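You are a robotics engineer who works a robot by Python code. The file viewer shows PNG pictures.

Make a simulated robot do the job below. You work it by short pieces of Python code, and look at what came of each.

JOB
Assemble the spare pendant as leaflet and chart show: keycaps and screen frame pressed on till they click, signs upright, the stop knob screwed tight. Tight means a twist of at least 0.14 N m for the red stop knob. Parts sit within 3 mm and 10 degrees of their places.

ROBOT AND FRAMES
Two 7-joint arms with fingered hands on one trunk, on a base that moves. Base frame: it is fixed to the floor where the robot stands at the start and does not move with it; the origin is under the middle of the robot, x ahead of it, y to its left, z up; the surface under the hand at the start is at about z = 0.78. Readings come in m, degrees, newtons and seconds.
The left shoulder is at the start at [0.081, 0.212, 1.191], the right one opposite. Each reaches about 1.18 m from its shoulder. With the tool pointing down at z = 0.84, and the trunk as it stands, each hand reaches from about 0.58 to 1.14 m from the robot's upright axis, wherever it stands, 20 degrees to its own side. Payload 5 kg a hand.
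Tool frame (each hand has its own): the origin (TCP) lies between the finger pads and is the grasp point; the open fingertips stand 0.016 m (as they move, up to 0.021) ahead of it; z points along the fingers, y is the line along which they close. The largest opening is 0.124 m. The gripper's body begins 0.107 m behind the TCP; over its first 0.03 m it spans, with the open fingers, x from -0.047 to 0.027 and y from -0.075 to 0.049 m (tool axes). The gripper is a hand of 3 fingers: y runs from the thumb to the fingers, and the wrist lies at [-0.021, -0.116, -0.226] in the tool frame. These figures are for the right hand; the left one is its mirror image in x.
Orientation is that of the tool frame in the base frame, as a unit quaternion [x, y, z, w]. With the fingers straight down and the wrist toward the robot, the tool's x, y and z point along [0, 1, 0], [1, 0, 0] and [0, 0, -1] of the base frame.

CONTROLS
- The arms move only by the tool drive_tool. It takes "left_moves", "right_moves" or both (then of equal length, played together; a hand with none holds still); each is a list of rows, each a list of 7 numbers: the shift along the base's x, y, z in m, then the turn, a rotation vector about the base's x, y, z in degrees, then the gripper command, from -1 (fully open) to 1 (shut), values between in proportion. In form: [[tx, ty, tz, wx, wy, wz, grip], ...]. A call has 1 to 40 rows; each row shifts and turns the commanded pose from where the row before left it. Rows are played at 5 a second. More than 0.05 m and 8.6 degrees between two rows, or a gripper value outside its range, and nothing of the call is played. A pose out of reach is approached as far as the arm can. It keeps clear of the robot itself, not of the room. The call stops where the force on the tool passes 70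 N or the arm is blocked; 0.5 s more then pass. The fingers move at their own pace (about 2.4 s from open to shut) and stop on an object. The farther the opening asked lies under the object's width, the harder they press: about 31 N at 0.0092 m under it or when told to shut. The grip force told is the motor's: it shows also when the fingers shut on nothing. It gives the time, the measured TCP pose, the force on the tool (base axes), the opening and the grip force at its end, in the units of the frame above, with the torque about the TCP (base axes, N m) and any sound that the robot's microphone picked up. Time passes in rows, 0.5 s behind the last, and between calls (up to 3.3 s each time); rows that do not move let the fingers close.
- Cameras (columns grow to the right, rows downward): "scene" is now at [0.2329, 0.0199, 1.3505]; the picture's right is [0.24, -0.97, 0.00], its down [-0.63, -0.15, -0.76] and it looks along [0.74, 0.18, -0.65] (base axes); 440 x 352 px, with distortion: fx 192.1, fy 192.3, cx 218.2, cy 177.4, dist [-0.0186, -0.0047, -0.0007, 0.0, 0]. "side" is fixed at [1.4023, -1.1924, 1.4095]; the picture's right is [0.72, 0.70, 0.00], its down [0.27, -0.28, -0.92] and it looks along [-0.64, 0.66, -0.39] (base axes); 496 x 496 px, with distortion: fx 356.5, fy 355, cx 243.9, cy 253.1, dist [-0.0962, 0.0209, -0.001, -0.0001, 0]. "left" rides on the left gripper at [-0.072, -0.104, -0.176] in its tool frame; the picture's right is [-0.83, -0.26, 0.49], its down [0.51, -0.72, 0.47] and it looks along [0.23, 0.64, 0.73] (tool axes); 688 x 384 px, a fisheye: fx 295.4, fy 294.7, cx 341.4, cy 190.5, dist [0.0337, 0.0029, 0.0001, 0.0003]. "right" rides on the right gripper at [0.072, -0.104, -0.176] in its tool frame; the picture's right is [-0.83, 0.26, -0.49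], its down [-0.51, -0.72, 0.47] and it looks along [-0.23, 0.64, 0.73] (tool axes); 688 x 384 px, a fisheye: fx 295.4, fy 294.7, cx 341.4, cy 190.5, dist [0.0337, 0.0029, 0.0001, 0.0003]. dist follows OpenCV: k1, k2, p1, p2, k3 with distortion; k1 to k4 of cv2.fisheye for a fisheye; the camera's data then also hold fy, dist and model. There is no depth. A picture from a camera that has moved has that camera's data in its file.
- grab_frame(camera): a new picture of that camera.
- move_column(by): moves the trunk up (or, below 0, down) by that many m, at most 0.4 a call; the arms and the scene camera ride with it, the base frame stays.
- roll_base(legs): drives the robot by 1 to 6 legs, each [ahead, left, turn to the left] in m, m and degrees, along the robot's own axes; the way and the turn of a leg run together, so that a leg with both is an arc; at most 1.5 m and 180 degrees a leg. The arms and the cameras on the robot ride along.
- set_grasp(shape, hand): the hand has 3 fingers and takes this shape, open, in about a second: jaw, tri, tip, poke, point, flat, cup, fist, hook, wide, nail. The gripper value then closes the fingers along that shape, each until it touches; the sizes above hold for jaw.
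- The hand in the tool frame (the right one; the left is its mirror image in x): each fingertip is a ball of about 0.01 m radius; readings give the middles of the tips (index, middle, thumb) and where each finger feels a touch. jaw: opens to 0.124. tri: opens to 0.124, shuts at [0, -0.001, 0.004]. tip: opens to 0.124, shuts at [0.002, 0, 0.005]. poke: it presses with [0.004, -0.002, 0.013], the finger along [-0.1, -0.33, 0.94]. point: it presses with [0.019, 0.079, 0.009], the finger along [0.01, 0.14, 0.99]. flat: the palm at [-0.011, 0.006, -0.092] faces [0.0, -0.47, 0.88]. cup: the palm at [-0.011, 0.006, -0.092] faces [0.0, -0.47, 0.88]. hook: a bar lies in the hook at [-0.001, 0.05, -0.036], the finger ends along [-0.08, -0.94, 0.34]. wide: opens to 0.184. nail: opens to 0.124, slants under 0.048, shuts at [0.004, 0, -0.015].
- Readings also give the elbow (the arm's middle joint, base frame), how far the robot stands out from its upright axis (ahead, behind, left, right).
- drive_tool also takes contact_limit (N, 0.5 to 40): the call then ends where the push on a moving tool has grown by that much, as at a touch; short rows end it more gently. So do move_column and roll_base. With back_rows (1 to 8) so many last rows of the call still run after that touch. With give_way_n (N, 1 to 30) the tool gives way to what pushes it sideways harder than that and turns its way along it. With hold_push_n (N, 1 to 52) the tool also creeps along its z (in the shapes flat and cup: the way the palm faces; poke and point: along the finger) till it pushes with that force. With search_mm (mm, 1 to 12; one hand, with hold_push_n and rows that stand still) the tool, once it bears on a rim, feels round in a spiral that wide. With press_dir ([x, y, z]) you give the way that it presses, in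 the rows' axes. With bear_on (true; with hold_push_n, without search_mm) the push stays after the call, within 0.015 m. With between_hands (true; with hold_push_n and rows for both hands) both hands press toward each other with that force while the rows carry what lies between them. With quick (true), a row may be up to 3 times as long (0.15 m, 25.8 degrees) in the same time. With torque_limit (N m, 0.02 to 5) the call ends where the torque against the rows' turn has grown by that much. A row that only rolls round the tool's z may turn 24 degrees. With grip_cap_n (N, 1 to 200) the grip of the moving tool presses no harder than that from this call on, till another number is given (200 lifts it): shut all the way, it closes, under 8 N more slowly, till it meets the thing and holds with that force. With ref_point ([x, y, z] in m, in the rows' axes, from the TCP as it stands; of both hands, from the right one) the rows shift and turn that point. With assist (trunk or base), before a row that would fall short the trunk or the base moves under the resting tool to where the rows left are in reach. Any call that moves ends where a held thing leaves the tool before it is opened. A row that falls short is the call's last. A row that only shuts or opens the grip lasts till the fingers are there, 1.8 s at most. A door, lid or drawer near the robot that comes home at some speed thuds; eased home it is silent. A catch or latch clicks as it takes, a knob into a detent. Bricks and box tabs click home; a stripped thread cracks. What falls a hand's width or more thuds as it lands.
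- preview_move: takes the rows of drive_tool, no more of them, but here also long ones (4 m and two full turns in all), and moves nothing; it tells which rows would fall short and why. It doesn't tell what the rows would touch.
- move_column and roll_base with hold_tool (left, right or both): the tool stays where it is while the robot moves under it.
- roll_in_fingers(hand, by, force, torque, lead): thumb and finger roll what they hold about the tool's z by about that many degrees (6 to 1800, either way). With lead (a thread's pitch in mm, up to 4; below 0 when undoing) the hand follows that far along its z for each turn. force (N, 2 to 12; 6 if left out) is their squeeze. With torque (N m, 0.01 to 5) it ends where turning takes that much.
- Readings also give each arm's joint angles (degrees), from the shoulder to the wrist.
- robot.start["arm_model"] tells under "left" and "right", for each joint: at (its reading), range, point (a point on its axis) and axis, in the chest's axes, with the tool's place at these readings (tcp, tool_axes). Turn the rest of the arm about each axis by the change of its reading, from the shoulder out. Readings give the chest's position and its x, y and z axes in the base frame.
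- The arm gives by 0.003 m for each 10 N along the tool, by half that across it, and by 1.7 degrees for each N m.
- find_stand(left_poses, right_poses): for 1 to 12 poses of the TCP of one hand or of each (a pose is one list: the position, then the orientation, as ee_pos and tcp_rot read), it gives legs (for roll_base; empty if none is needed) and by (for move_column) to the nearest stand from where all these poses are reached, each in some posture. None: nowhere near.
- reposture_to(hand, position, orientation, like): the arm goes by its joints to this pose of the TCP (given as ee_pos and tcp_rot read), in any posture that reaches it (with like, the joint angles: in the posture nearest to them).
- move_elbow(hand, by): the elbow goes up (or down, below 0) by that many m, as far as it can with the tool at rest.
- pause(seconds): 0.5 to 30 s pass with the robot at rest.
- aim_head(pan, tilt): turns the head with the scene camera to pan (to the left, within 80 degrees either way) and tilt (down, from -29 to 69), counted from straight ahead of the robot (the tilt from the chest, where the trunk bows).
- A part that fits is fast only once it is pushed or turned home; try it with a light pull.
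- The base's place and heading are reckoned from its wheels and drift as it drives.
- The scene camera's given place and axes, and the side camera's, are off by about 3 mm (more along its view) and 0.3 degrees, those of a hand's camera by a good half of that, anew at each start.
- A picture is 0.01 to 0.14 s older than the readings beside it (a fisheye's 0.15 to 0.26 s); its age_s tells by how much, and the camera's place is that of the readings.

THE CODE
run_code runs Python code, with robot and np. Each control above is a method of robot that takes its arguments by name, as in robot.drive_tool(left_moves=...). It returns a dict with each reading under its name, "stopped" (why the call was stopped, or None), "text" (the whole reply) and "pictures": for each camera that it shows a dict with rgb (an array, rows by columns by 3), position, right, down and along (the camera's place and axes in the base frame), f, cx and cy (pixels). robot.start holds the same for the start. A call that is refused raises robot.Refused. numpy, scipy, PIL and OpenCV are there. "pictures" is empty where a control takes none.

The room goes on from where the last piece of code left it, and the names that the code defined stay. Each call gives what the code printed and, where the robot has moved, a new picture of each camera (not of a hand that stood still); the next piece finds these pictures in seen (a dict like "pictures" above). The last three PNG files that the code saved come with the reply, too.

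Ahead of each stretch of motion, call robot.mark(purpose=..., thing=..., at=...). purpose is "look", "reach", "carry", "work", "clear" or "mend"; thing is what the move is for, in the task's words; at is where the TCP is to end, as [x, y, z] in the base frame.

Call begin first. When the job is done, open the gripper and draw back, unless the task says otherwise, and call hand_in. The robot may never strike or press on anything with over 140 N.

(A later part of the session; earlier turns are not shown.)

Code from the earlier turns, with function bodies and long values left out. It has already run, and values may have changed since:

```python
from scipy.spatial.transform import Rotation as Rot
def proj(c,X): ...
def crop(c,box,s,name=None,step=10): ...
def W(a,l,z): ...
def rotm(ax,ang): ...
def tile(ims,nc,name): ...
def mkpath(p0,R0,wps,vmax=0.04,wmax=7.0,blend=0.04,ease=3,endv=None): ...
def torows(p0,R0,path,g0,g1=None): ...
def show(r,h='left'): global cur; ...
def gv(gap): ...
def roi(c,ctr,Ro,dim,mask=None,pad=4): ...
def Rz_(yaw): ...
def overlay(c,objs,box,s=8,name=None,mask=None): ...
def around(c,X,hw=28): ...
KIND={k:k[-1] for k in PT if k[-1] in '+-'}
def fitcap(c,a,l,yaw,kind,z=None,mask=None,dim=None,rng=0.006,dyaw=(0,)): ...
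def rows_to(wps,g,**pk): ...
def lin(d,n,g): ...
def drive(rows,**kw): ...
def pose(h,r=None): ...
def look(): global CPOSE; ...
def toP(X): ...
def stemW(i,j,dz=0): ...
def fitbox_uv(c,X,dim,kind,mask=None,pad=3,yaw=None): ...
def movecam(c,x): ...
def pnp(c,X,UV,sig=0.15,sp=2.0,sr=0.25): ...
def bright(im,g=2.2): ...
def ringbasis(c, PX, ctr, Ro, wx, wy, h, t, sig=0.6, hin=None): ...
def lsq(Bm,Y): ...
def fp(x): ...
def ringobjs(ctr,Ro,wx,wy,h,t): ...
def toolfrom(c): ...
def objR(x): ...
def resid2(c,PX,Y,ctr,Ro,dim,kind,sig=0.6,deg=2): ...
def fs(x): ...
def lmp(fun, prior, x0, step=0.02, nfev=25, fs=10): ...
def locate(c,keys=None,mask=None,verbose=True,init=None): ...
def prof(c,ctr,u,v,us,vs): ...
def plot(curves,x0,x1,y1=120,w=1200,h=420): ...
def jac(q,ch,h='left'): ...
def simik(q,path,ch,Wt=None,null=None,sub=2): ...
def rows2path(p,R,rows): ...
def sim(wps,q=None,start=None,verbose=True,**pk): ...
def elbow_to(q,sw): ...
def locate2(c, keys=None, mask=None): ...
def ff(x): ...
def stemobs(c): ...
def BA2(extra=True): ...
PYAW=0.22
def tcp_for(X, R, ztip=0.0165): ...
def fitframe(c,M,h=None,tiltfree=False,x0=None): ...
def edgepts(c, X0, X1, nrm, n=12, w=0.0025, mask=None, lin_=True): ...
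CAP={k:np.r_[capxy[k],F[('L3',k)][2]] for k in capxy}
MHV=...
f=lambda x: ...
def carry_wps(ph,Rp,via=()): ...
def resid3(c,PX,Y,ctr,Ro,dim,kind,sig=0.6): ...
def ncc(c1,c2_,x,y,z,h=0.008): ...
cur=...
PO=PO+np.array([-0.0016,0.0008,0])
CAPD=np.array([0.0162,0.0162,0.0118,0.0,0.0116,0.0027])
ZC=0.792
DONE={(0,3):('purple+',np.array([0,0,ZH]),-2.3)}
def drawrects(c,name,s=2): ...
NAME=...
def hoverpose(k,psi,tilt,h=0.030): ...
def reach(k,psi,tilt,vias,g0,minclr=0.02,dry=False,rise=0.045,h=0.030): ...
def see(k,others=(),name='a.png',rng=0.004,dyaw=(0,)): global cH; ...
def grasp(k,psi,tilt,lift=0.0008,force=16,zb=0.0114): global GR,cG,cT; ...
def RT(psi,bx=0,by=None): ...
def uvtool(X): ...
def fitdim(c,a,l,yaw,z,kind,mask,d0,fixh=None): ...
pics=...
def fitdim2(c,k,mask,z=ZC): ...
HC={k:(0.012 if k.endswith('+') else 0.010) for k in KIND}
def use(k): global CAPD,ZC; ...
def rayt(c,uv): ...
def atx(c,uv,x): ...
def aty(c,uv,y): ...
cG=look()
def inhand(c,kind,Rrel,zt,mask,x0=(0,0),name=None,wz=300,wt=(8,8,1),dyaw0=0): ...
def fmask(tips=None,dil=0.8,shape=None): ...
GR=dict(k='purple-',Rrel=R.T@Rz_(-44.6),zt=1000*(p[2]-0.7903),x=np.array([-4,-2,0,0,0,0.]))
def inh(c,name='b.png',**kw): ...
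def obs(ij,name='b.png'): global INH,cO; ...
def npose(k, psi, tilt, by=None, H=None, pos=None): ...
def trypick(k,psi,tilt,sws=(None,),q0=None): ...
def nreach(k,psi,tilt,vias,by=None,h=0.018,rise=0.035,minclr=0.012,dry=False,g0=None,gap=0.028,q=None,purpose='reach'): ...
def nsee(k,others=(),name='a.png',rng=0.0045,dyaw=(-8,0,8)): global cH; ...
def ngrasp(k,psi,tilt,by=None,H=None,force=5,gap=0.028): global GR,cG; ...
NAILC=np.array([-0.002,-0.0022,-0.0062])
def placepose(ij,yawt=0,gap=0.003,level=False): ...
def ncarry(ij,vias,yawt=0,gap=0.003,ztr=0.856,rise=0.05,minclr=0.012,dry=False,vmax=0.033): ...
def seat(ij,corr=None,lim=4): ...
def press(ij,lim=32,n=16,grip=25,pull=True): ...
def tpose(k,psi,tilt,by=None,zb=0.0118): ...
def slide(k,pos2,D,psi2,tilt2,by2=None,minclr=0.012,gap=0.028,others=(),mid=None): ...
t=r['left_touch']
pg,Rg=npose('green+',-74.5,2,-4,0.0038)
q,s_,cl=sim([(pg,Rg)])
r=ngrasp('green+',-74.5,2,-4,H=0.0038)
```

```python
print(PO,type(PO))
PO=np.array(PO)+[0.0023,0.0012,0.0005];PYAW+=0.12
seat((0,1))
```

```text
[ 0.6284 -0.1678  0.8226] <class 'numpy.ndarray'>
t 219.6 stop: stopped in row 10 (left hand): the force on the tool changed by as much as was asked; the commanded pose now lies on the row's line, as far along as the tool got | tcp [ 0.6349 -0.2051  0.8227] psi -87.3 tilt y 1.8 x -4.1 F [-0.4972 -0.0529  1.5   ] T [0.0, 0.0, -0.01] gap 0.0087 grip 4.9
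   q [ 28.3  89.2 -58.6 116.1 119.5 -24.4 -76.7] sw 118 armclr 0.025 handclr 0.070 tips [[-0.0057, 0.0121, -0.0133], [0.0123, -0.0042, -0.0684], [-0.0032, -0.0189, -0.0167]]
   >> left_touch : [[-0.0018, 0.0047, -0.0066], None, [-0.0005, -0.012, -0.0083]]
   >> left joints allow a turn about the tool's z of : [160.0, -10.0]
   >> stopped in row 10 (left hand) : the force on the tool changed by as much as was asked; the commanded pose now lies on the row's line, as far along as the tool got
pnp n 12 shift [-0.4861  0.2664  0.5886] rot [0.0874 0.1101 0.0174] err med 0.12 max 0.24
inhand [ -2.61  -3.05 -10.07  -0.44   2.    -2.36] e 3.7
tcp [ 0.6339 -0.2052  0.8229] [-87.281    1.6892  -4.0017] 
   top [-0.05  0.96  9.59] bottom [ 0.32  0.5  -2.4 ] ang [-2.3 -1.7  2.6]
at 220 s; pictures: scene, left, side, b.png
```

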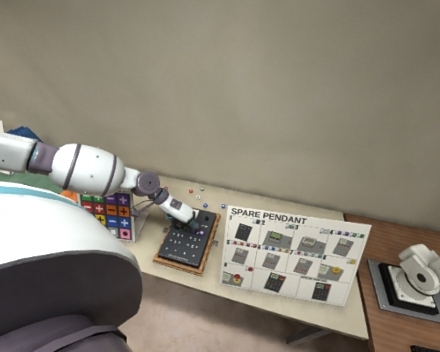

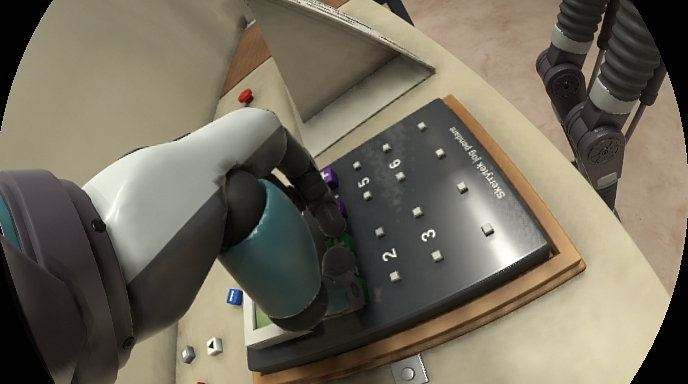

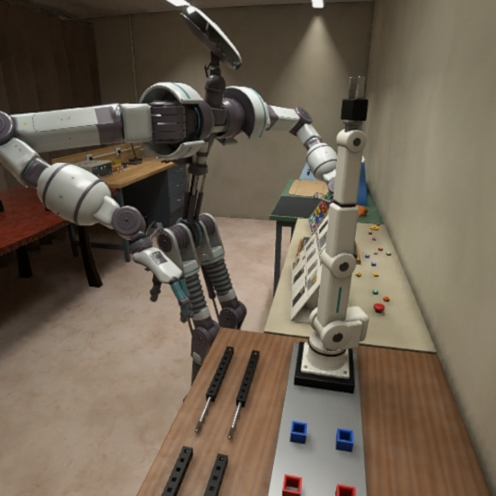

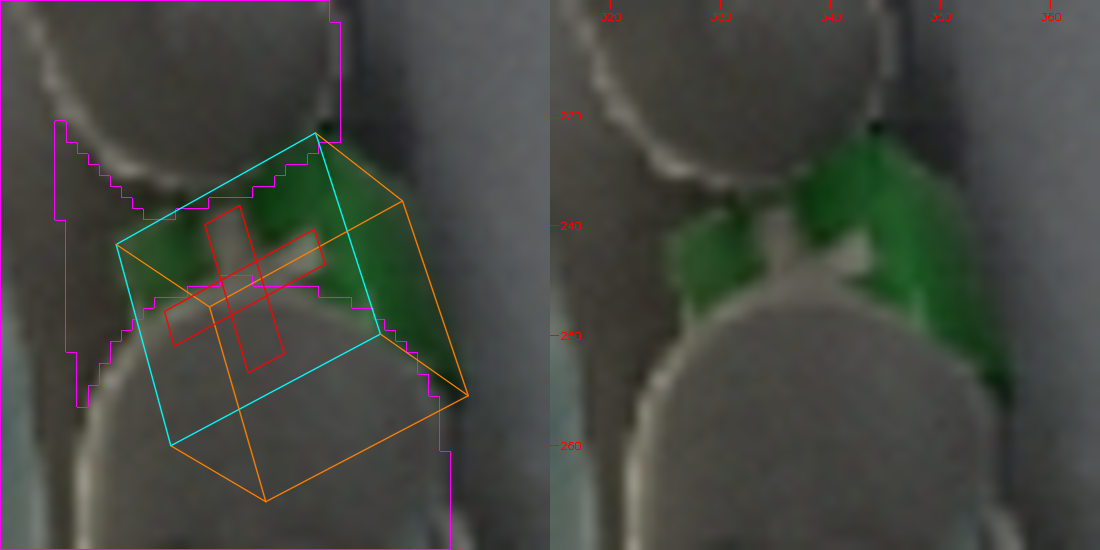

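```python
def press(ij,lim=32,n=16,grip=25,pull=True):
    p,R=pose('left');k=GR['k']
    robot.mark(purpose='work',thing=NAME[k],at=(p-[0,0,0.001]).tolist())
    r=drive(lin([0,0,-0.0015*n],n,1),grip_cap_n=grip,contact_limit=lim)
    heard=r.get('heard')
    obs(ij)
    if heard and 'snap' in str(heard) and pull:
        fz=max(r['left_contact_force'][2],0)
        r=drive(lin([0,0,min(0.004,(fz+1.5)/1900)],2,1)+lin([0,0,0],2,1),grip_cap_n=10)
        top,bot,ang=obs(ij)
        if bot[2]<-2.0: DONE[ij]=(k,np.array([0,0,HC[k]-0.0036]),ang[2]);print('DONE',k)
    return heard
press((0,1))
```

```text
t 222.3 stop: stopped in row 11 (left hand): the force on the tool changed by as much as was asked; the commanded pose now lies on the row's line, as far along as the tool got | tcp [ 0.6336 -0.2047  0.8204] psi -87.3 tilt y 2.2 x -3.4 F [-2.3125 -0.9499  3.7   ] T [0.08, 0.09, 0.0] gap 0.0077 grip 25.2
   q [ 28.2  89.1 -58.5 116.4 117.1 -24.1 -74.7] sw 118 armclr 0.027 handclr 0.072 tips [[-0.0049, 0.0123, -0.0128], [0.0126, -0.0032, -0.0696], [-0.0032, -0.0189, -0.0167]]
   >> left_touch : [[-0.0006, 0.0059, -0.0059], None, [0.0031, -0.0119, -0.0071]]
   >> left joints allow a turn about the tool's z of : [160.0, -10.0]
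   >> heard : snap
   >> stopped in row 11 (left hand) : the force on the tool changed by as much as was asked; the commanded pose now lies on the row's line, as far along as the tool got
pnp n 12 shift [ 0.9749 -0.0269  0.3059] rot [0.1036 0.194  0.0062] err med 0.07 max 0.18
inhand [ -2.19  -2.06 -10.07  -2.62   0.84  -1.26] e 4.1
tcp [ 0.6334 -0.2048  0.8219] [-87.2968   2.1458  -3.2878] 
   top [-0.24  0.32  8.59] bottom [-0.04  0.23 -3.4 ] ang [-0.4 -1.   0.3]
t 223.2 stop: None | tcp [ 0.6336 -0.2048  0.8209] psi -87.3 tilt y 1.8 x -3.9 F [-2.3786 -1.8418 -0.7   ] T [0.06, 0.08, 0.04] gap 0.0067 grip 10.9
   q [ 28.1  89.1 -58.5 116.1 119.  -24.4 -76.4] sw 118 armclr 0.025 handclr 0.071 tips [[-0.0049, 0.0123, -0.0128], [0.0126, -0.003, -0.0709], [-0.0032, -0.0189, -0.0167]]
   >> left_mean force : [-1.9, -2.23, -0.7]
   >> left_touch : [[-0.0009, 0.0064, -0.0058], None, [0.0015, -0.0133, -0.007]]
   >> right_mean force : [-0.32, 0.07, 0.18]
   >> left joints allow a turn about the tool's z of : [160.0, -10.0]
pnp n 12 shift [-0.9091  1.2148  0.1577] rot [-0.0458  0.1223  0.0093] err med 0.10 max 0.17
inhand [ -2.33  -2.17 -10.07  -1.91   1.73  -1.23] e 5.2
tcp [ 0.6332 -0.205   0.822 ] [-87.302    1.7388  -3.9401] 
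   top [-0.43  0.37  8.68] bottom [-0.12  0.16 -3.31] ang [-1.1 -1.5  1.1]
DONE green+
at 223 s; pictures: scene, side, b.png
```

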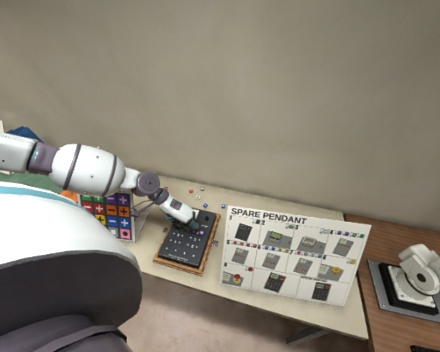

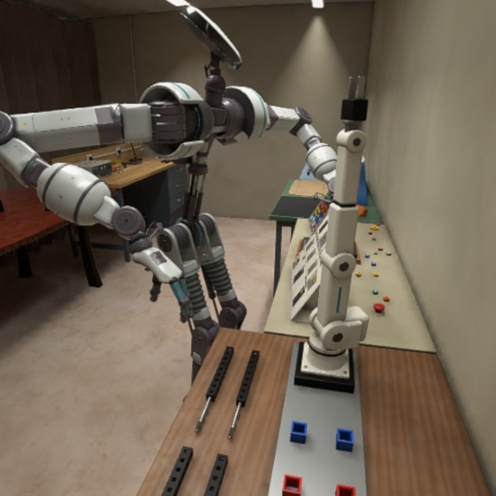

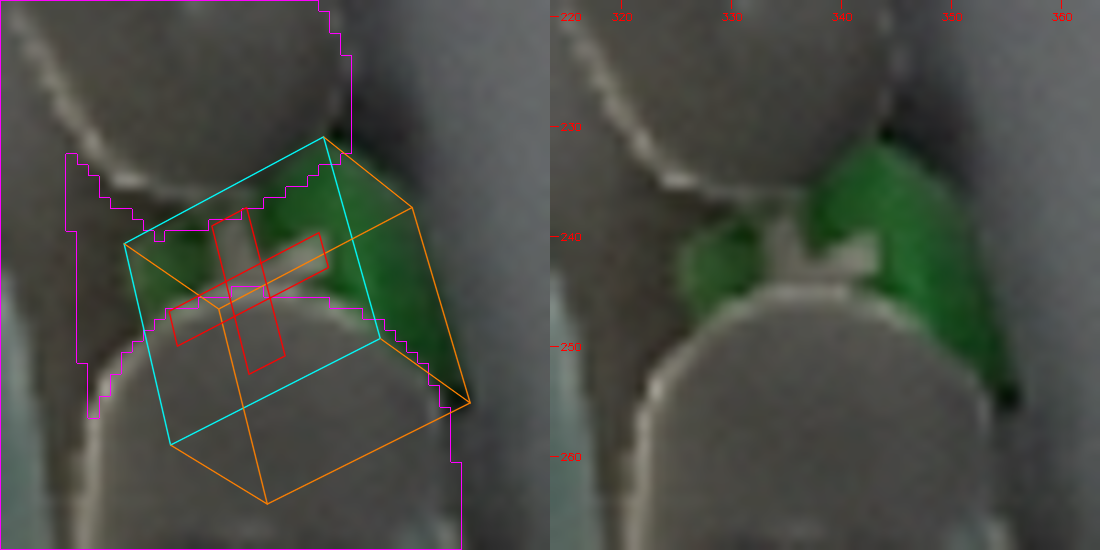

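```python
def press(ij,lim=32,n=16,grip=25,pull=True):
    p,R=pose('left');k=GR['k']
    robot.mark(purpose='work',thing=NAME[k],at=(p-[0,0,0.001]).tolist())
    r=drive(lin([0,0,-0.0015*n],n,1),grip_cap_n=grip,contact_limit=lim)
    heard=r.get('heard')
    obs(ij)
    if heard and 'snap' in str(heard) and pull:
        fz=max(r['left_contact_force'][2],0)
        r=drive(lin([0,0,min(0.0042,(fz+2.3)/1750)],2,1)+lin([0,0,0],2,1),grip_cap_n=10)
        top,bot,ang=obs(ij)
        if bot[2]<-2.0: DONE[ij]=(k,np.array([0,0,HC[k]-0.0036]),ang[2]);print('DONE',k)
    return heard
c_=look();ims=[]
for k in('gray','white'):
    use(k);v=fitcap(c_,*CAP[k],KIND[k],mask=None,rng=0.0075);print(k,np.array(v),CAP[k])
    ims.append(overlay(c_,[(W(v[0],v[1],ZC),Rz_(v[2]),CAPD,KIND[k])],around(c_,W(v[0],v[1],ZC),18),9))
for n in('c7','c8','c9'):
  for k in('red-','pink','red+','orange-','gray','white'):
    use(k);X=W(*CAP[k][:2],ZC);u=proj(pics[n],X)
    if 15<u[0]<670 and 15<u[1]<370 and not MHV[int(u[1]),int(u[0])]:
        v=fitcap(pics[n],*CAP[k],KIND[k],mask=None,rng=0.009,dyaw=(0,) if k!='pink' else (-30,0,30));print(n,k,np.array(v),CAP[k])
        ims.append(overlay(pics[n],[(W(v[0],v[1],ZC),Rz_(v[2]),CAPD,KIND[k])],around(pics[n],W(v[0],v[1],ZC),18),9))
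tile(ims,4,'a.png')
for tl in(0,5):
    nreach('red-',-48,tl,[(W(0.74,-0.17,0.86),RT(-70,tl))],by=-5,dry=True)
```

```text
gray [ 0.8928 -0.1843 26.5267 13.2476] [ 0.8959 -0.188  26.3043]
white [ 0.8347 -0.1842  9.6398 17.7093] [ 0.8345 -0.185   8.    ]
c9 gray [ 0.892  -0.1832 28.6515 10.6027] [ 0.8959 -0.188  26.3043]
rows 11 arm 0.025(chart,row 10) hand 0.017(wall,row 9) jointmargin 25(j4) maxdq 7 min|q6| 22 sw_end 105 qend [ 36.  77. -54.  91. 104. -22. -38.]
rows 2 arm 0.010(chart,row 1) hand 0.017(wall,row 0) jointmargin 54(j4) maxdq 1 min|q6| 21 sw_end 104 qend [ 35.  76. -54.  89. 105. -21. -40.]
rows 11 arm 0.026(chart,row 10) hand 0.019(wall,row 9) jointmargin 25(j4) maxdq 8 min|q6| 19 sw_end 105 qend [ 35.  78. -54.  94.  90. -19. -26.]
rows 2 arm 0.010(chart,row 1) hand 0.019(wall,row 0) jointmargin 51(j4) maxdq 1 min|q6| 18 sw_end 105 qend [ 34.  76. -54.  92.  90. -18. -28.]
at 223 s; pictures: a.png
```

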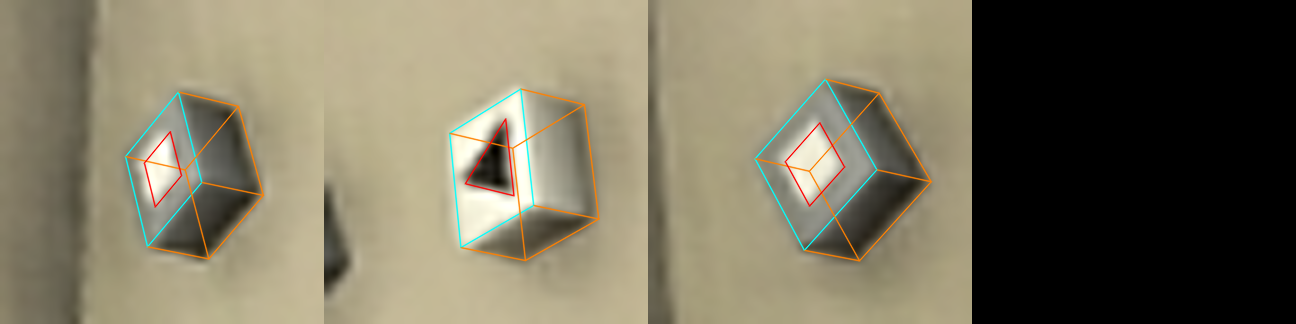

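```python
CAP['gray']=np.array([0.8926,-0.184,27]);CAP['white']=np.array([0.8347,-0.1842,9.6])
nreach('red-',-48,3,[(W(0.74,-0.17,0.86),RT(-70,3,-4))],by=-6,g0=gv(0.016),gap=0.019,minclr=0.005,h=0.020)
nsee('red-',('gray','white'))
pg,Rg=npose('red-',-48,3,-6)
for sw in(None,110,114):
    q=np.array(cur['left_joint angles']);dz=0
    if sw: q,dz=elbow_to(q,sw)
    print(sw,dz);sim([(pg,Rg)],q)
```

```text
rows 11 arm 0.027(chart,row 10) hand 0.019(wall,row 9) jointmargin 25(j4) maxdq 8 min|q6| 18 sw_end 106 qend [ 36.  78. -55.  93.  99. -18. -34.]
rows 2 arm 0.009(chart,row 1) hand 0.019(wall,row 0) jointmargin 52(j4) maxdq 1 min|q6| 18 sw_end 106 qend [ 35.  76. -55.  91. 100. -18. -36.]
t 226.9 stop: None | tcp [ 0.867  -0.1369  0.8   ] psi -48.5 tilt y 3.3 x -6.1 F [ 0.512  0.859 -0.7  ] T [0.04, 0.0, 0.0] gap 0.0196 grip 0.0
   q [ 34.5  78.1 -53.1  92.8  98.1 -18.6 -33.8] sw 105 armclr 0.027 handclr 0.019 tips [[-0.0051, 0.02, -0.0139], [0.0128, -0.0038, -0.0572], [-0.0025, -0.0202, -0.0159]]
   >> left joints allow a turn about the tool's z of : [160.0, 0.0]
red- [ 0.8639 -0.1349 40.3395  9.1009] was [ 0.8635 -0.136  42.    ] tool [-1.  -5.8 10.2]
gray [ 0.8935 -0.1848 26.8497  9.9818] was [ 0.8926 -0.184  27.    ] tool [-12.3  50.8  15.7]
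white [ 0.8348 -0.1845 10.7373 16.1778] was [ 0.8347 -0.1842  9.6   ] tool [-55.7  11.9   9.1]
red- [ 0.8639 -0.1349 40.3497  8.181 ] was [ 0.8639 -0.1349 40.3395] tool [-1.  -5.8 10.2]
None 0
rows 2 arm 0.008(chart,row 1) hand 0.018(wall,row 1) jointmargin 52(j4) maxdq 1 min|q6| 18 sw_end 105 qend [ 34.  76. -53.  91. 100. -18. -36.]
110 0.020108026753212327
rows 2 arm 0.017(chart,row 1) hand 0.018(wall,row 1) jointmargin 52(j4) maxdq 2 min|q6| 14 sw_end 110 qend [ 47.  78. -70.  91. 106. -14. -39.]
114 0.03741772687977485
rows 2 arm 0.025(chart,row 1) hand 0.018(wall,row 1) jointmargin 50(j5) maxdq 3 min|q6| 11 sw_end 115 qend [ 62.  79. -88.  91. 113. -11. -44.]
at 227 s; pictures: scene, left, side, a.png
```

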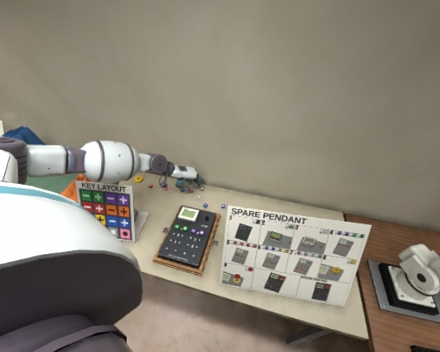

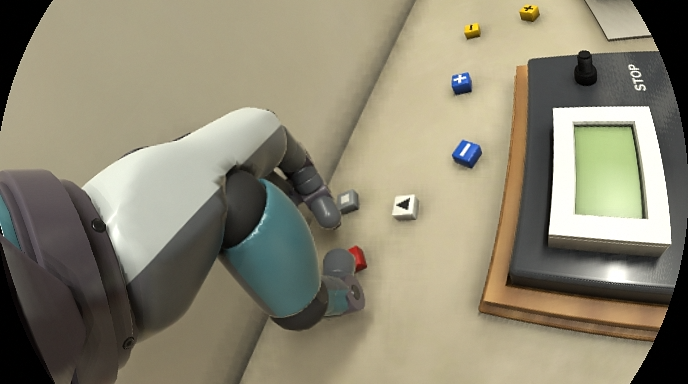

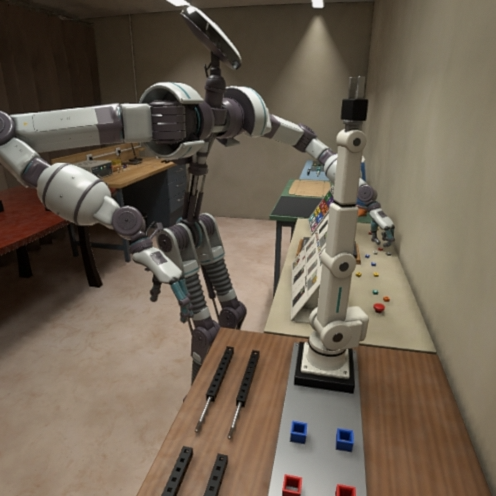

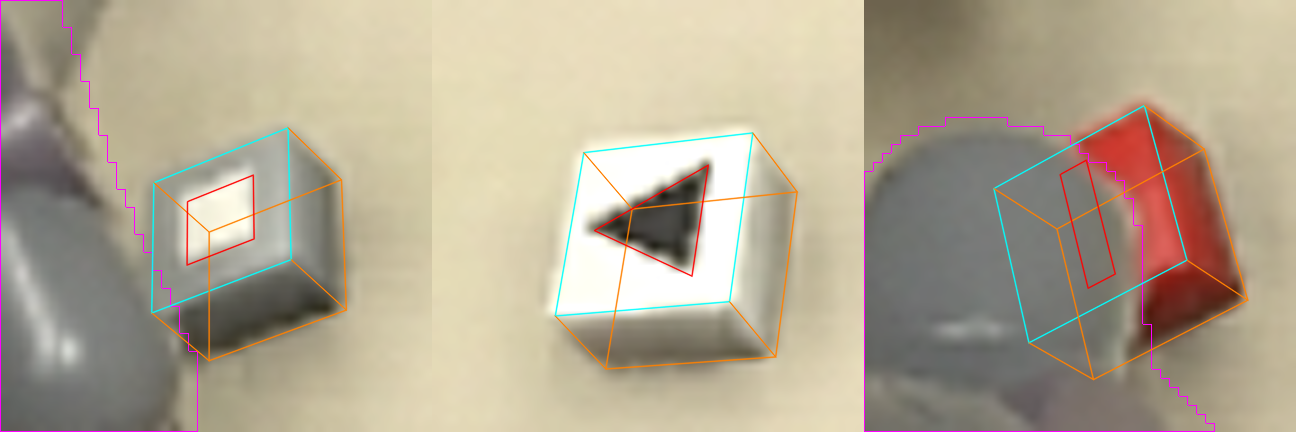

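```python
r=show(robot.move_elbow(hand='left',by=0.025))
look()
N0=NAILC.copy();NAILC=N0+[0,0.0015,0]
pg,Rg=npose('red-',-49.5,3,-6,0.004);q,s_,cl=sim([(pg,Rg)]);assert cl>0.012
r=ngrasp('red-',-49.5,3,-6,H=0.004,gap=0.019)
NAILC=N0
```

```text
t 228.2 stop: None | tcp [ 0.8668 -0.137   0.8003] psi -48.5 tilt y 3.4 x -6.2 F [0.2213 0.5666 0.1   ] T [0.01, 0.02, -0.02] gap 0.0196 grip 0.1
   q [ 50.7  79.8 -72.6  92.9 103.5 -14.8 -36. ] sw 111 armclr 0.035 handclr 0.020 tips [[-0.0051, 0.02, -0.0139], [0.0128, -0.0038, -0.0572], [-0.0025, -0.0202, -0.0159]]
rows 2 arm 0.018(chart,row 1) hand 0.020(wall,row 0) jointmargin 52(j4) maxdq 5 min|q6| 15 sw_end 111 qend [ 48.  78. -71.  90. 111. -15. -45.]
t 230.8 stop: None | tcp [ 0.8675 -0.132   0.7809] psi -49.6 tilt y 2.9 x -5.9 F [ 1.0473 -0.3915  2.    ] T [0.0, -0.01, 0.01] gap 0.0096 grip 4.8
   q [ 47.6  78.1 -70.2  90.1 110.8 -15.4 -44.9] sw 110 armclr 0.018 handclr 0.019 tips [[-0.0059, 0.0148, -0.0143], [0.0125, -0.0048, -0.0654], [-0.0025, -0.0182, -0.0164]]
   >> left_mean force : [0.51, 0.44, 0.92]
   >> left_touch : [[-0.0032, 0.0071, -0.0083], None, [-0.0026, -0.0101, -0.0108]]
   >> right_mean force : [-0.29, 0.18, 0.09]
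   >> left joints allow a turn about the tool's z of : [160.0, 0.0]
expected [ -2.2   1.2 -10.3]
inhand [ -2.96  -0.24 -10.35  -3.17   2.47   1.41] e 9.3
at 231 s; pictures: scene, left, side, b.png
```

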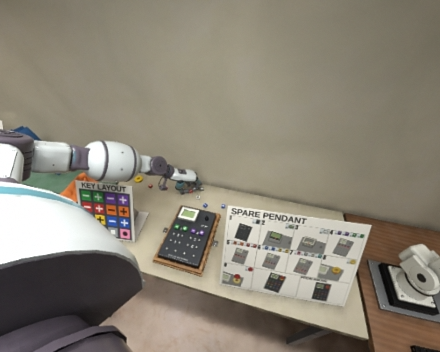

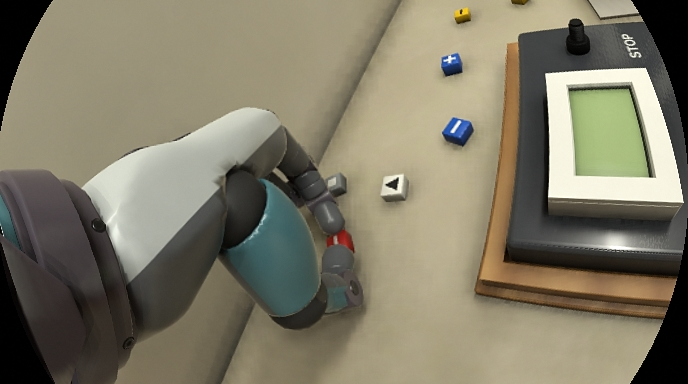

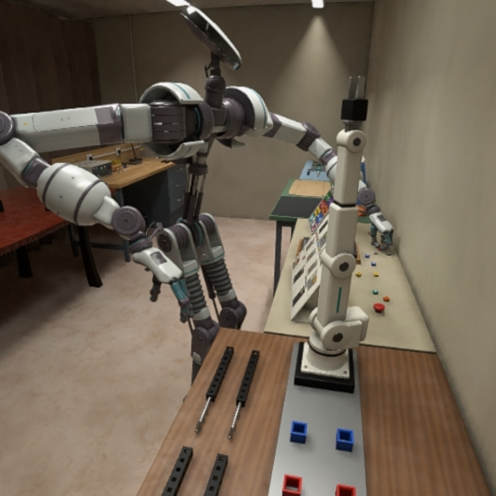

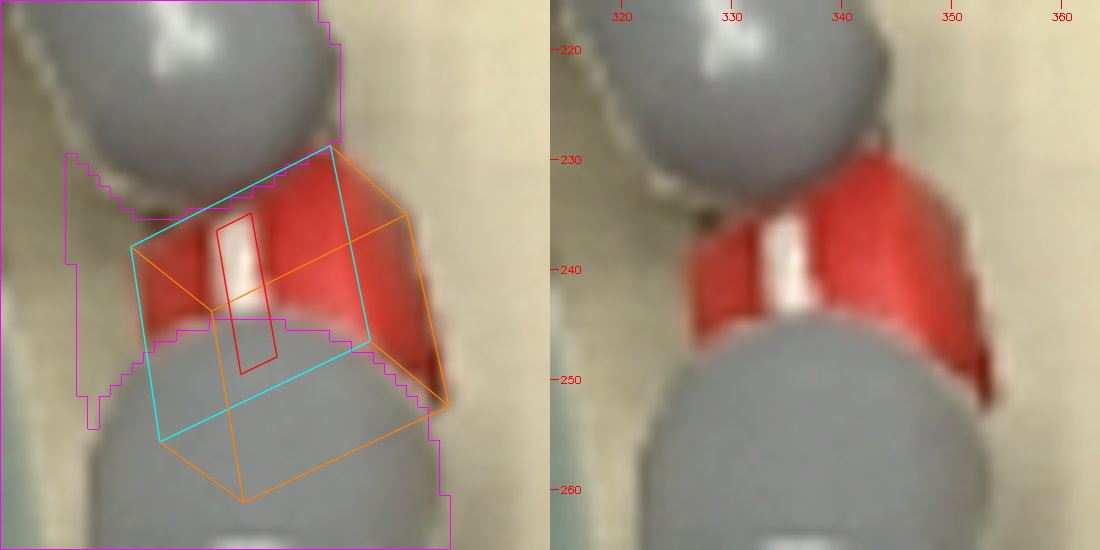

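```python
GR['zt']+=0.5
ncarry((1,0),[(W(0.76,-0.16,0.864),RT(-68,3,-6))],ztr=0.858,minclr=0.012)
```

```text
rows 14 arm 0.025(chart,row 8) hand 0.021(wall,row 0) jointmargin 24(j4) maxdq 8 min|q6| 16 sw_end 127 qend [ 43.  95. -79. 118. 139. -21. -98.]
[ 0.6042 -0.1679  0.826 ] [-86.6733   2.7195  -5.906 ]
t 234.3 stop: None | tcp [ 0.6035 -0.1672  0.8258] psi -86.9 tilt y 2.8 x -6.0 F [ 0.2065 -0.2395  0.4   ] T [0.0, -0.02, 0.01] gap 0.0099 grip 5.2
   q [ 45.6  94.9 -81.1 117.7 139.  -21.1 -98.7] sw 127 armclr 0.029 handclr 0.043 tips [[-0.0047, 0.0134, -0.0136], [0.0129, -0.0046, -0.068], [-0.0025, -0.0182, -0.0164]]
   >> left_touch : [[-0.0024, 0.0072, -0.008], None, [-0.0032, -0.0093, -0.0107]]
   >> left joints allow a turn about the tool's z of : [160.0, -70.0]
pnp n 10 shift [-0.7236  1.2123  1.2635] rot [ 0.0841  0.0287 -0.0523] err med 0.07 max 0.14
inhand [ -3.38   4.2   -9.84 -15.37   3.16  -2.09] e 7.0
tcp [ 0.6038 -0.1672  0.8262] [-86.7678   2.7911  -6.035 ] 
   top [-0.61 -3.81 13.19] bottom [-0.03 -4.17  3.21] ang [ -1.3  -3.7 -12.3]
at 234 s; pictures: scene, left, side, b.png
```

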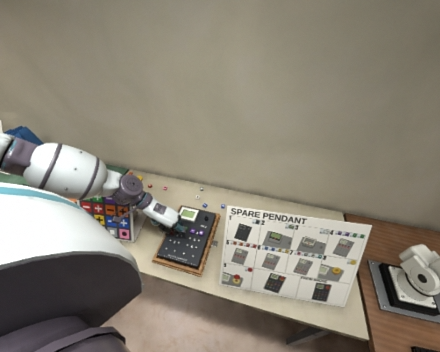

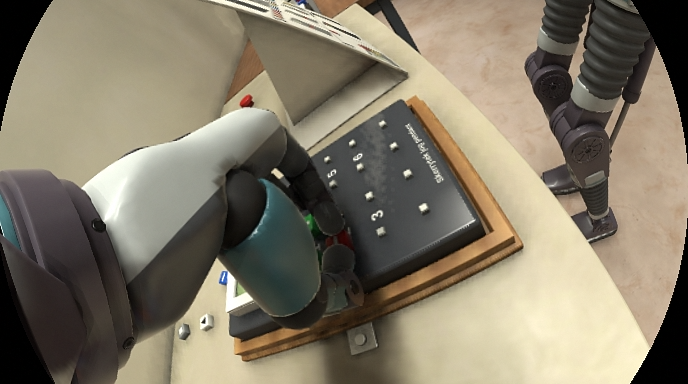

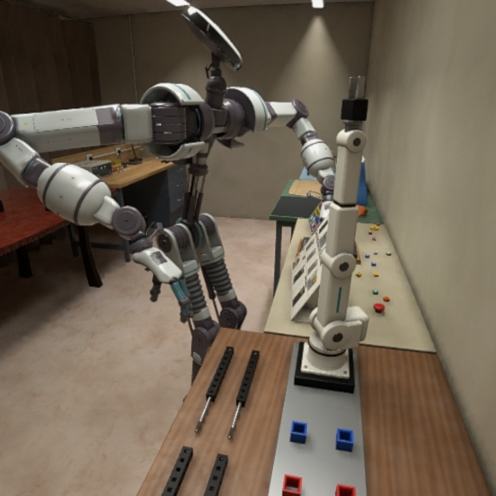

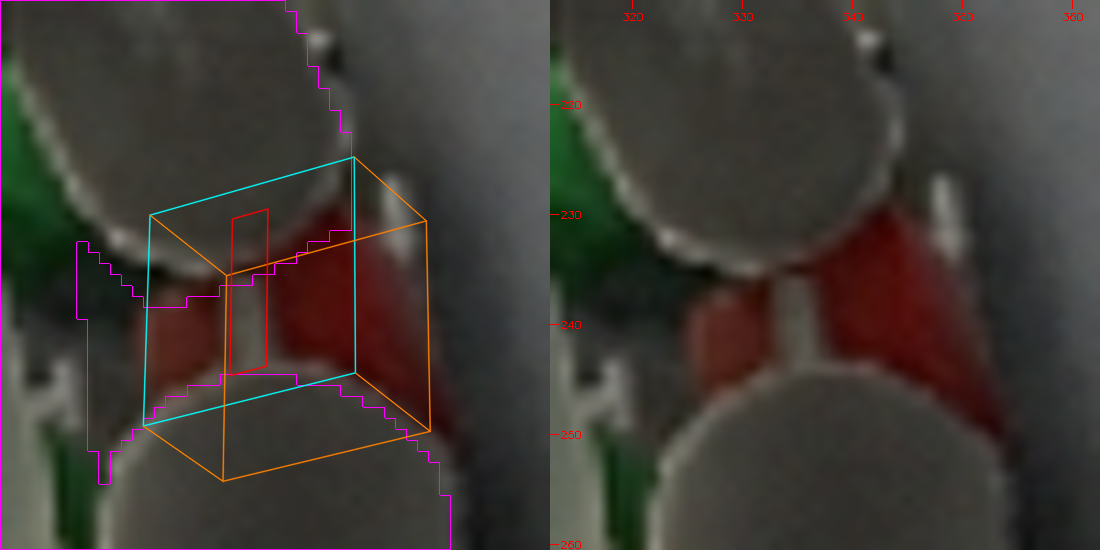

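```python
def inhand(c,kind,Rrel,zt,mask,x0=(0,0),name=None,wz=300,wt=(8,8,1),dyaw0=0,lum=0.25,wxy=0):
    p,R=toolfrom(c)
    f=c['rgb'].astype(float);Y_=f.mean(2,keepdims=True);cc=dict(c);cc['rgb']=(f-Y_)*(1.5 if lum<1 else 1)+lum*Y_
    def geo(x): return p+R@np.array(x[:3])/1000,R@Rot.from_rotvec(np.radians([x[5],x[4],0])).as_matrix()@Rrel@rotm([0,0,1],np.radians(x[3]))
    x=np.array([x0[0],x0[1],zt,dyaw0,0,0.])
    for it in range(2):
        PX,Y=roi(cc,*geo(x),CAPD,mask,pad=3);w=(100,100,wt[2]) if it==0 else wt
        x,e=lmp(lambda x:resid3(cc,PX,Y,*geo(x),CAPD,kind,0.8),lambda x:[(x[2]-zt)*wz,x[4]*w[0],x[5]*w[1],(x[3]-dyaw0)*w[2],(x[0]-x0[0])*wxy,(x[1]-x0[1])*wxy],x,nfev=15)
    X,Ro=geo(x)
    if name:
        cb=dict(c);cb['rgb']=bright(c['rgb'],1.5 if np.median(c['rgb'][225:260,350:360])>80 else 2.3);u=np.round(proj(c,X)).astype(int);bx=(u[0]-22,u[1]-26,u[0]+28,u[1]+24);tile([overlay(cb,[(X,Ro,CAPD,kind)],bx,9,None,mask),crop(cb,bx,9)],2,name)
    return x,e,X,Ro
def inh(c,name='b.png',**kw):
    k=GR['k'];first='X' not in GR
    kw.setdefault('lum',1 if k in('gray','white') else 0.25)
    if not first: kw.setdefault('wxy',12);kw.setdefault('wt',(12,12,6))
    x,e,X,Ro=inhand(c,KIND[k],GR['Rrel'],GR['zt'],fmask(),x0=GR['x'][:2],dyaw0=GR['x'][3],name=name,**kw)
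    t=cur.get('left_touch');ty=None if not t or t[0] is None or t[2] is None else round(500*(t[0][1]+t[2][1]),1)
    print('inhand',np.round(x,2),'e %.1f'%e,'touch y',ty);return x,e,X,Ro
obs((1,0))
z0=GR['zt'];GR['zt']=z0-0.5;print(inhand(cG,'-',GR['Rrel'],GR['zt'],fmask([[-0.0059, 0.0148, -0.0143], [0.0125, -0.0048, -0.0654], [-0.0025, -0.0182, -0.0164]]),x0=GR['x'][:2],name='a.png')[:2]);GR['zt']=z0
```

```text
pnp n 10 shift [-0.7442  1.2342  1.2122] rot [ 0.0712  0.0226 -0.0486] err med 0.07 max 0.14
inhand [-2.58  0.57 -9.84 -2.47  0.24  0.29] e 3.1 touch y -1.0
tcp [ 0.6038 -0.1672  0.8262] [-86.7646   2.7965  -6.0482] 
   top [ 0.   -0.16 12.83] bottom [ 0.06 -0.13  2.83] ang [ 0.2 -0.3  0.4]
(array([ -2.7272,   0.036 , -10.3418,  -1.63  ,   2.0954,   7.3857]), np.float64(7.345169692532432))
at 234 s; pictures: b.png, a.png
```

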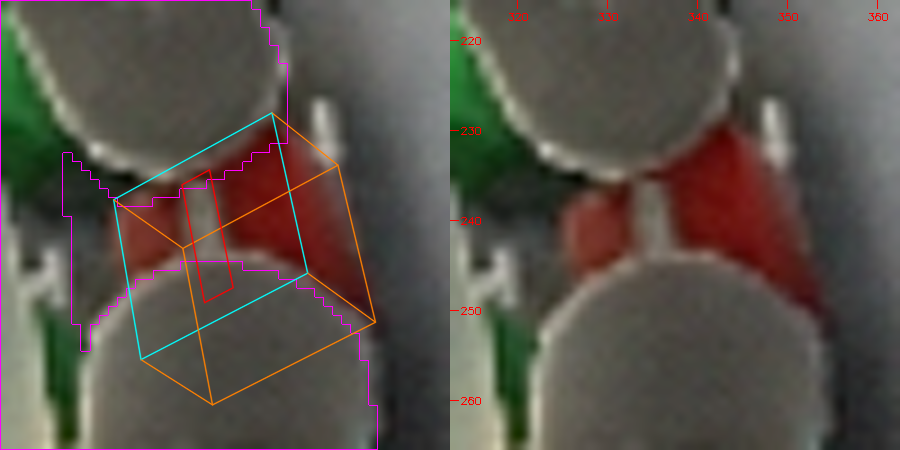

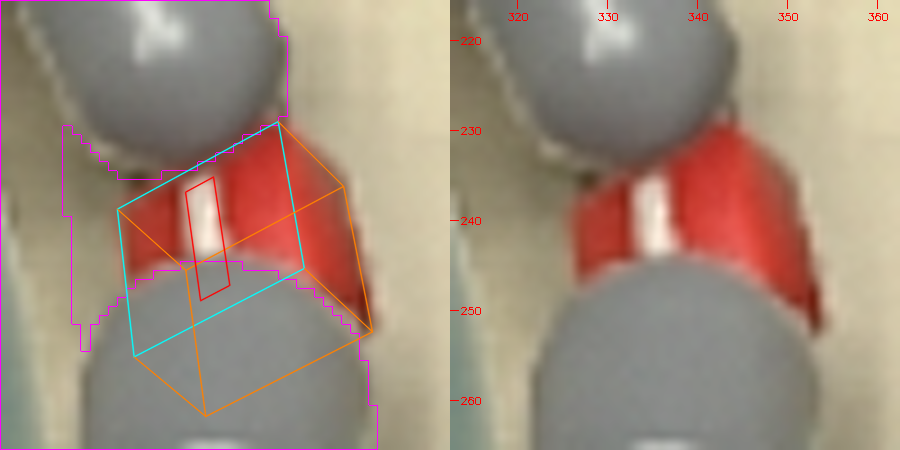

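```python
def seatpress(ij,corr=None,**kw):
    top,bot,ang=seat(ij,corr)
    if bot[2]<-1.8 and np.linalg.norm(bot[:2])<1.6 and abs((ang[2]+45)%90-45)<8: return press(ij,**kw)
    print('NOT SEATED')
seatpress((1,0),(0,0.1))
```

```text
t 236.2 stop: stopped in row 7 (left hand): the force on the tool changed by as much as was asked; the commanded pose now lies on the row's line, as far along as the tool got | tcp [ 0.6046 -0.1665  0.8242] psi -86.9 tilt y 2.8 x -6.0 F [0.1173 0.9779 0.6   ] T [-0.01, 0.02, 0.0] gap 0.0103 grip 5.0
   q [ 45.5  94.7 -81.1 117.5 139.  -21.1 -98.7] sw 127 armclr 0.028 handclr 0.042 tips [[-0.0047, 0.0134, -0.0136], [0.0129, -0.0046, -0.068], [-0.0025, -0.0182, -0.0164]]
   >> left_touch : [[-0.0025, 0.0073, -0.0078], None, [-0.003, -0.0102, -0.0108]]
   >> left joints allow a turn about the tool's z of : [160.0, -70.0]
   >> stopped in row 7 (left hand) : the force on the tool changed by as much as was asked; the commanded pose now lies on the row's line, as far along as the tool got
pnp n 10 shift [ 0.3093 -0.115  -0.211 ] rot [0.0047 0.0705 0.091 ] err med 0.09 max 0.18
inhand [-2.54  0.41 -9.84 -2.07  0.26  0.22] e 3.0 touch y -1.5
tcp [ 0.604  -0.1669  0.8234] [-86.7098   2.7896  -6.0102] 
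   top [ 0.21  0.33 10.01] bottom [0.27 0.36 0.01] ang [ 0.1 -0.3  0.8]
NOT SEATED
at 236 s; pictures: scene, side, b.png
```

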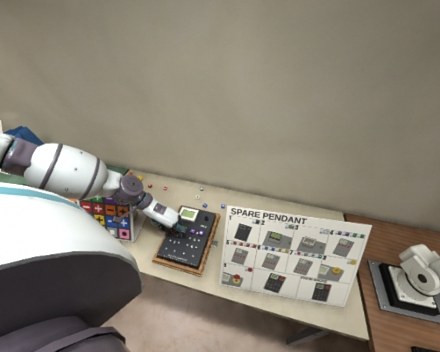

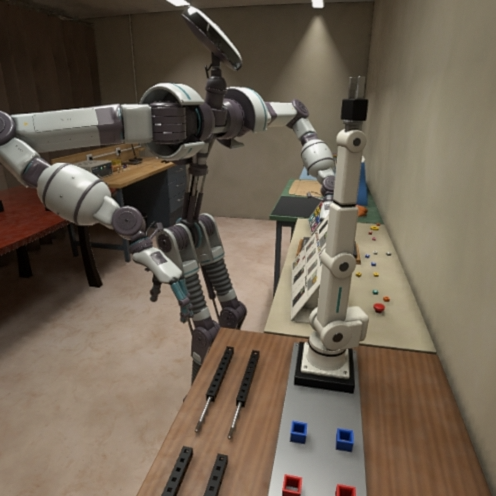

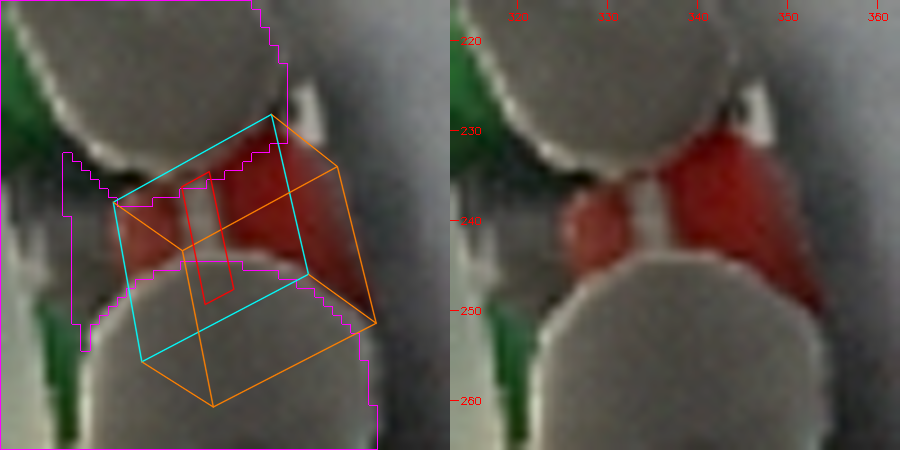

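```python
seatpress((1,0),(0.3,0.8))
```

```text
t 237.5 stop: stopped in row 4 (left hand): the force on the tool changed by as much as was asked; the commanded pose now lies on the row's line, as far along as the tool got | tcp [ 0.6043 -0.1666  0.8241] psi -86.9 tilt y 2.8 x -6.0 F [ 0.8408 -0.1519  1.3   ] T [-0.01, 0.0, -0.01] gap 0.0103 grip 5.4
   q [ 45.5  94.7 -81.1 117.6 139.  -21.  -98.7] sw 127 armclr 0.028 handclr 0.042 tips [[-0.0047, 0.0134, -0.0136], [0.0129, -0.0046, -0.068], [-0.0025, -0.0182, -0.0164]]
   >> left_touch : [[-0.0024, 0.0068, -0.0078], None, [-0.0029, -0.0105, -0.0103]]
   >> left joints allow a turn about the tool's z of : [160.0, -70.0]
   >> stopped in row 4 (left hand) : the force on the tool changed by as much as was asked; the commanded pose now lies on the row's line, as far along as the tool got
pnp n 10 shift [ 0.0021 -0.0227  0.1745] rot [0.0658 0.0348 0.0893] err med 0.07 max 0.25
inhand [-2.46  0.56 -9.84 -2.09  0.14  0.36] e 3.0 touch y -1.9
tcp [ 0.6035 -0.1668  0.8236] [-86.7156   2.829   -5.9511] 
   top [-0.15  0.24 10.24] bottom [-0.11  0.29  0.24] ang [ 0.3 -0.2  0.8]
NOT SEATED
at 238 s; pictures: scene, side, b.png
```

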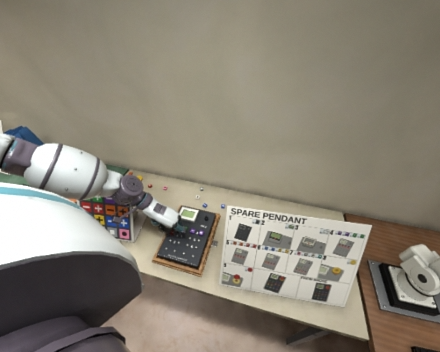

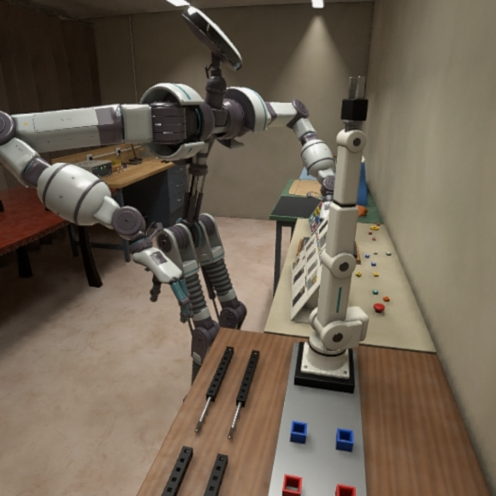

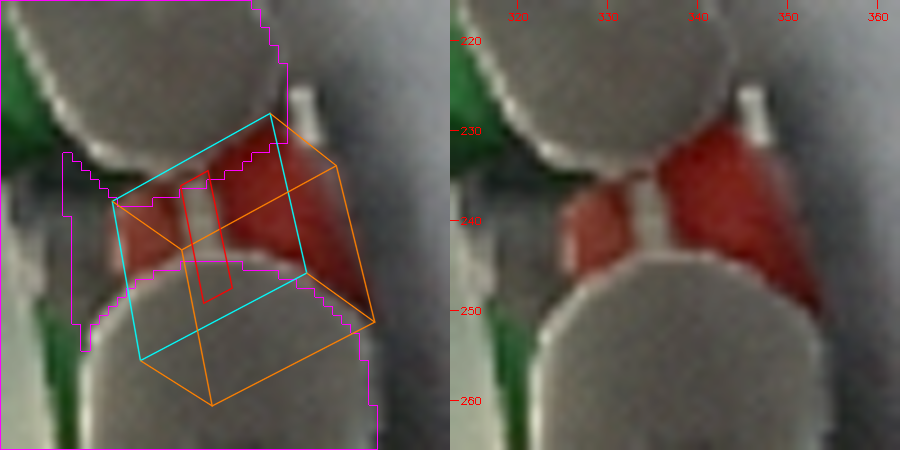

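```python
rows=lin(W(0,-0.0009,0.0008),1,1)+lin([0,0,-0.0072],9,1)
r=drive(rows,contact_limit=4)
top,bot,ang=obs((1,0))
```

```text
t 239.8 stop: stopped in row 9 (left hand): the force on the tool changed by as much as was asked; the commanded pose now lies on the row's line, as far along as the tool got | tcp [ 0.6039 -0.1685  0.8194] psi -86.9 tilt y 2.8 x -6.0 F [-2.0747 -0.1603  2.2   ] T [-0.03, 0.0, 0.0] gap 0.0104 grip 5.3
   q [ 45.4  94.3 -81.1 117.3 138.8 -20.8 -98.7] sw 127 armclr 0.026 handclr 0.042 tips [[-0.0047, 0.0134, -0.0136], [0.0131, -0.0026, -0.0687], [-0.0023, -0.0171, -0.0171]]
   >> left_touch : [[-0.0016, 0.0079, -0.0068], None, [0.0007, -0.0093, -0.0089]]
   >> left joints allow a turn about the tool's z of : [160.0, -70.0]
   >> stopped in row 9 (left hand) : the force on the tool changed by as much as was asked; the commanded pose now lies on the row's line, as far along as the tool got
pnp n 9 shift [-0.4745  0.2427  0.2937] rot [0.0113 0.0115 0.0859] err med 0.10 max 0.18
inhand [-2.05 -0.57 -9.84 -2.55  0.13  0.22] e 2.0 touch y -0.7
tcp [ 0.6038 -0.1682  0.8205] [-86.7403   2.8487  -6.0094] 
   top [ 0.47 -0.03  7.01] bottom [ 0.51 -0.01 -2.99] ang [ 0.1 -0.2  0.3]
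at 240 s; pictures: scene, left, side, b.png
```

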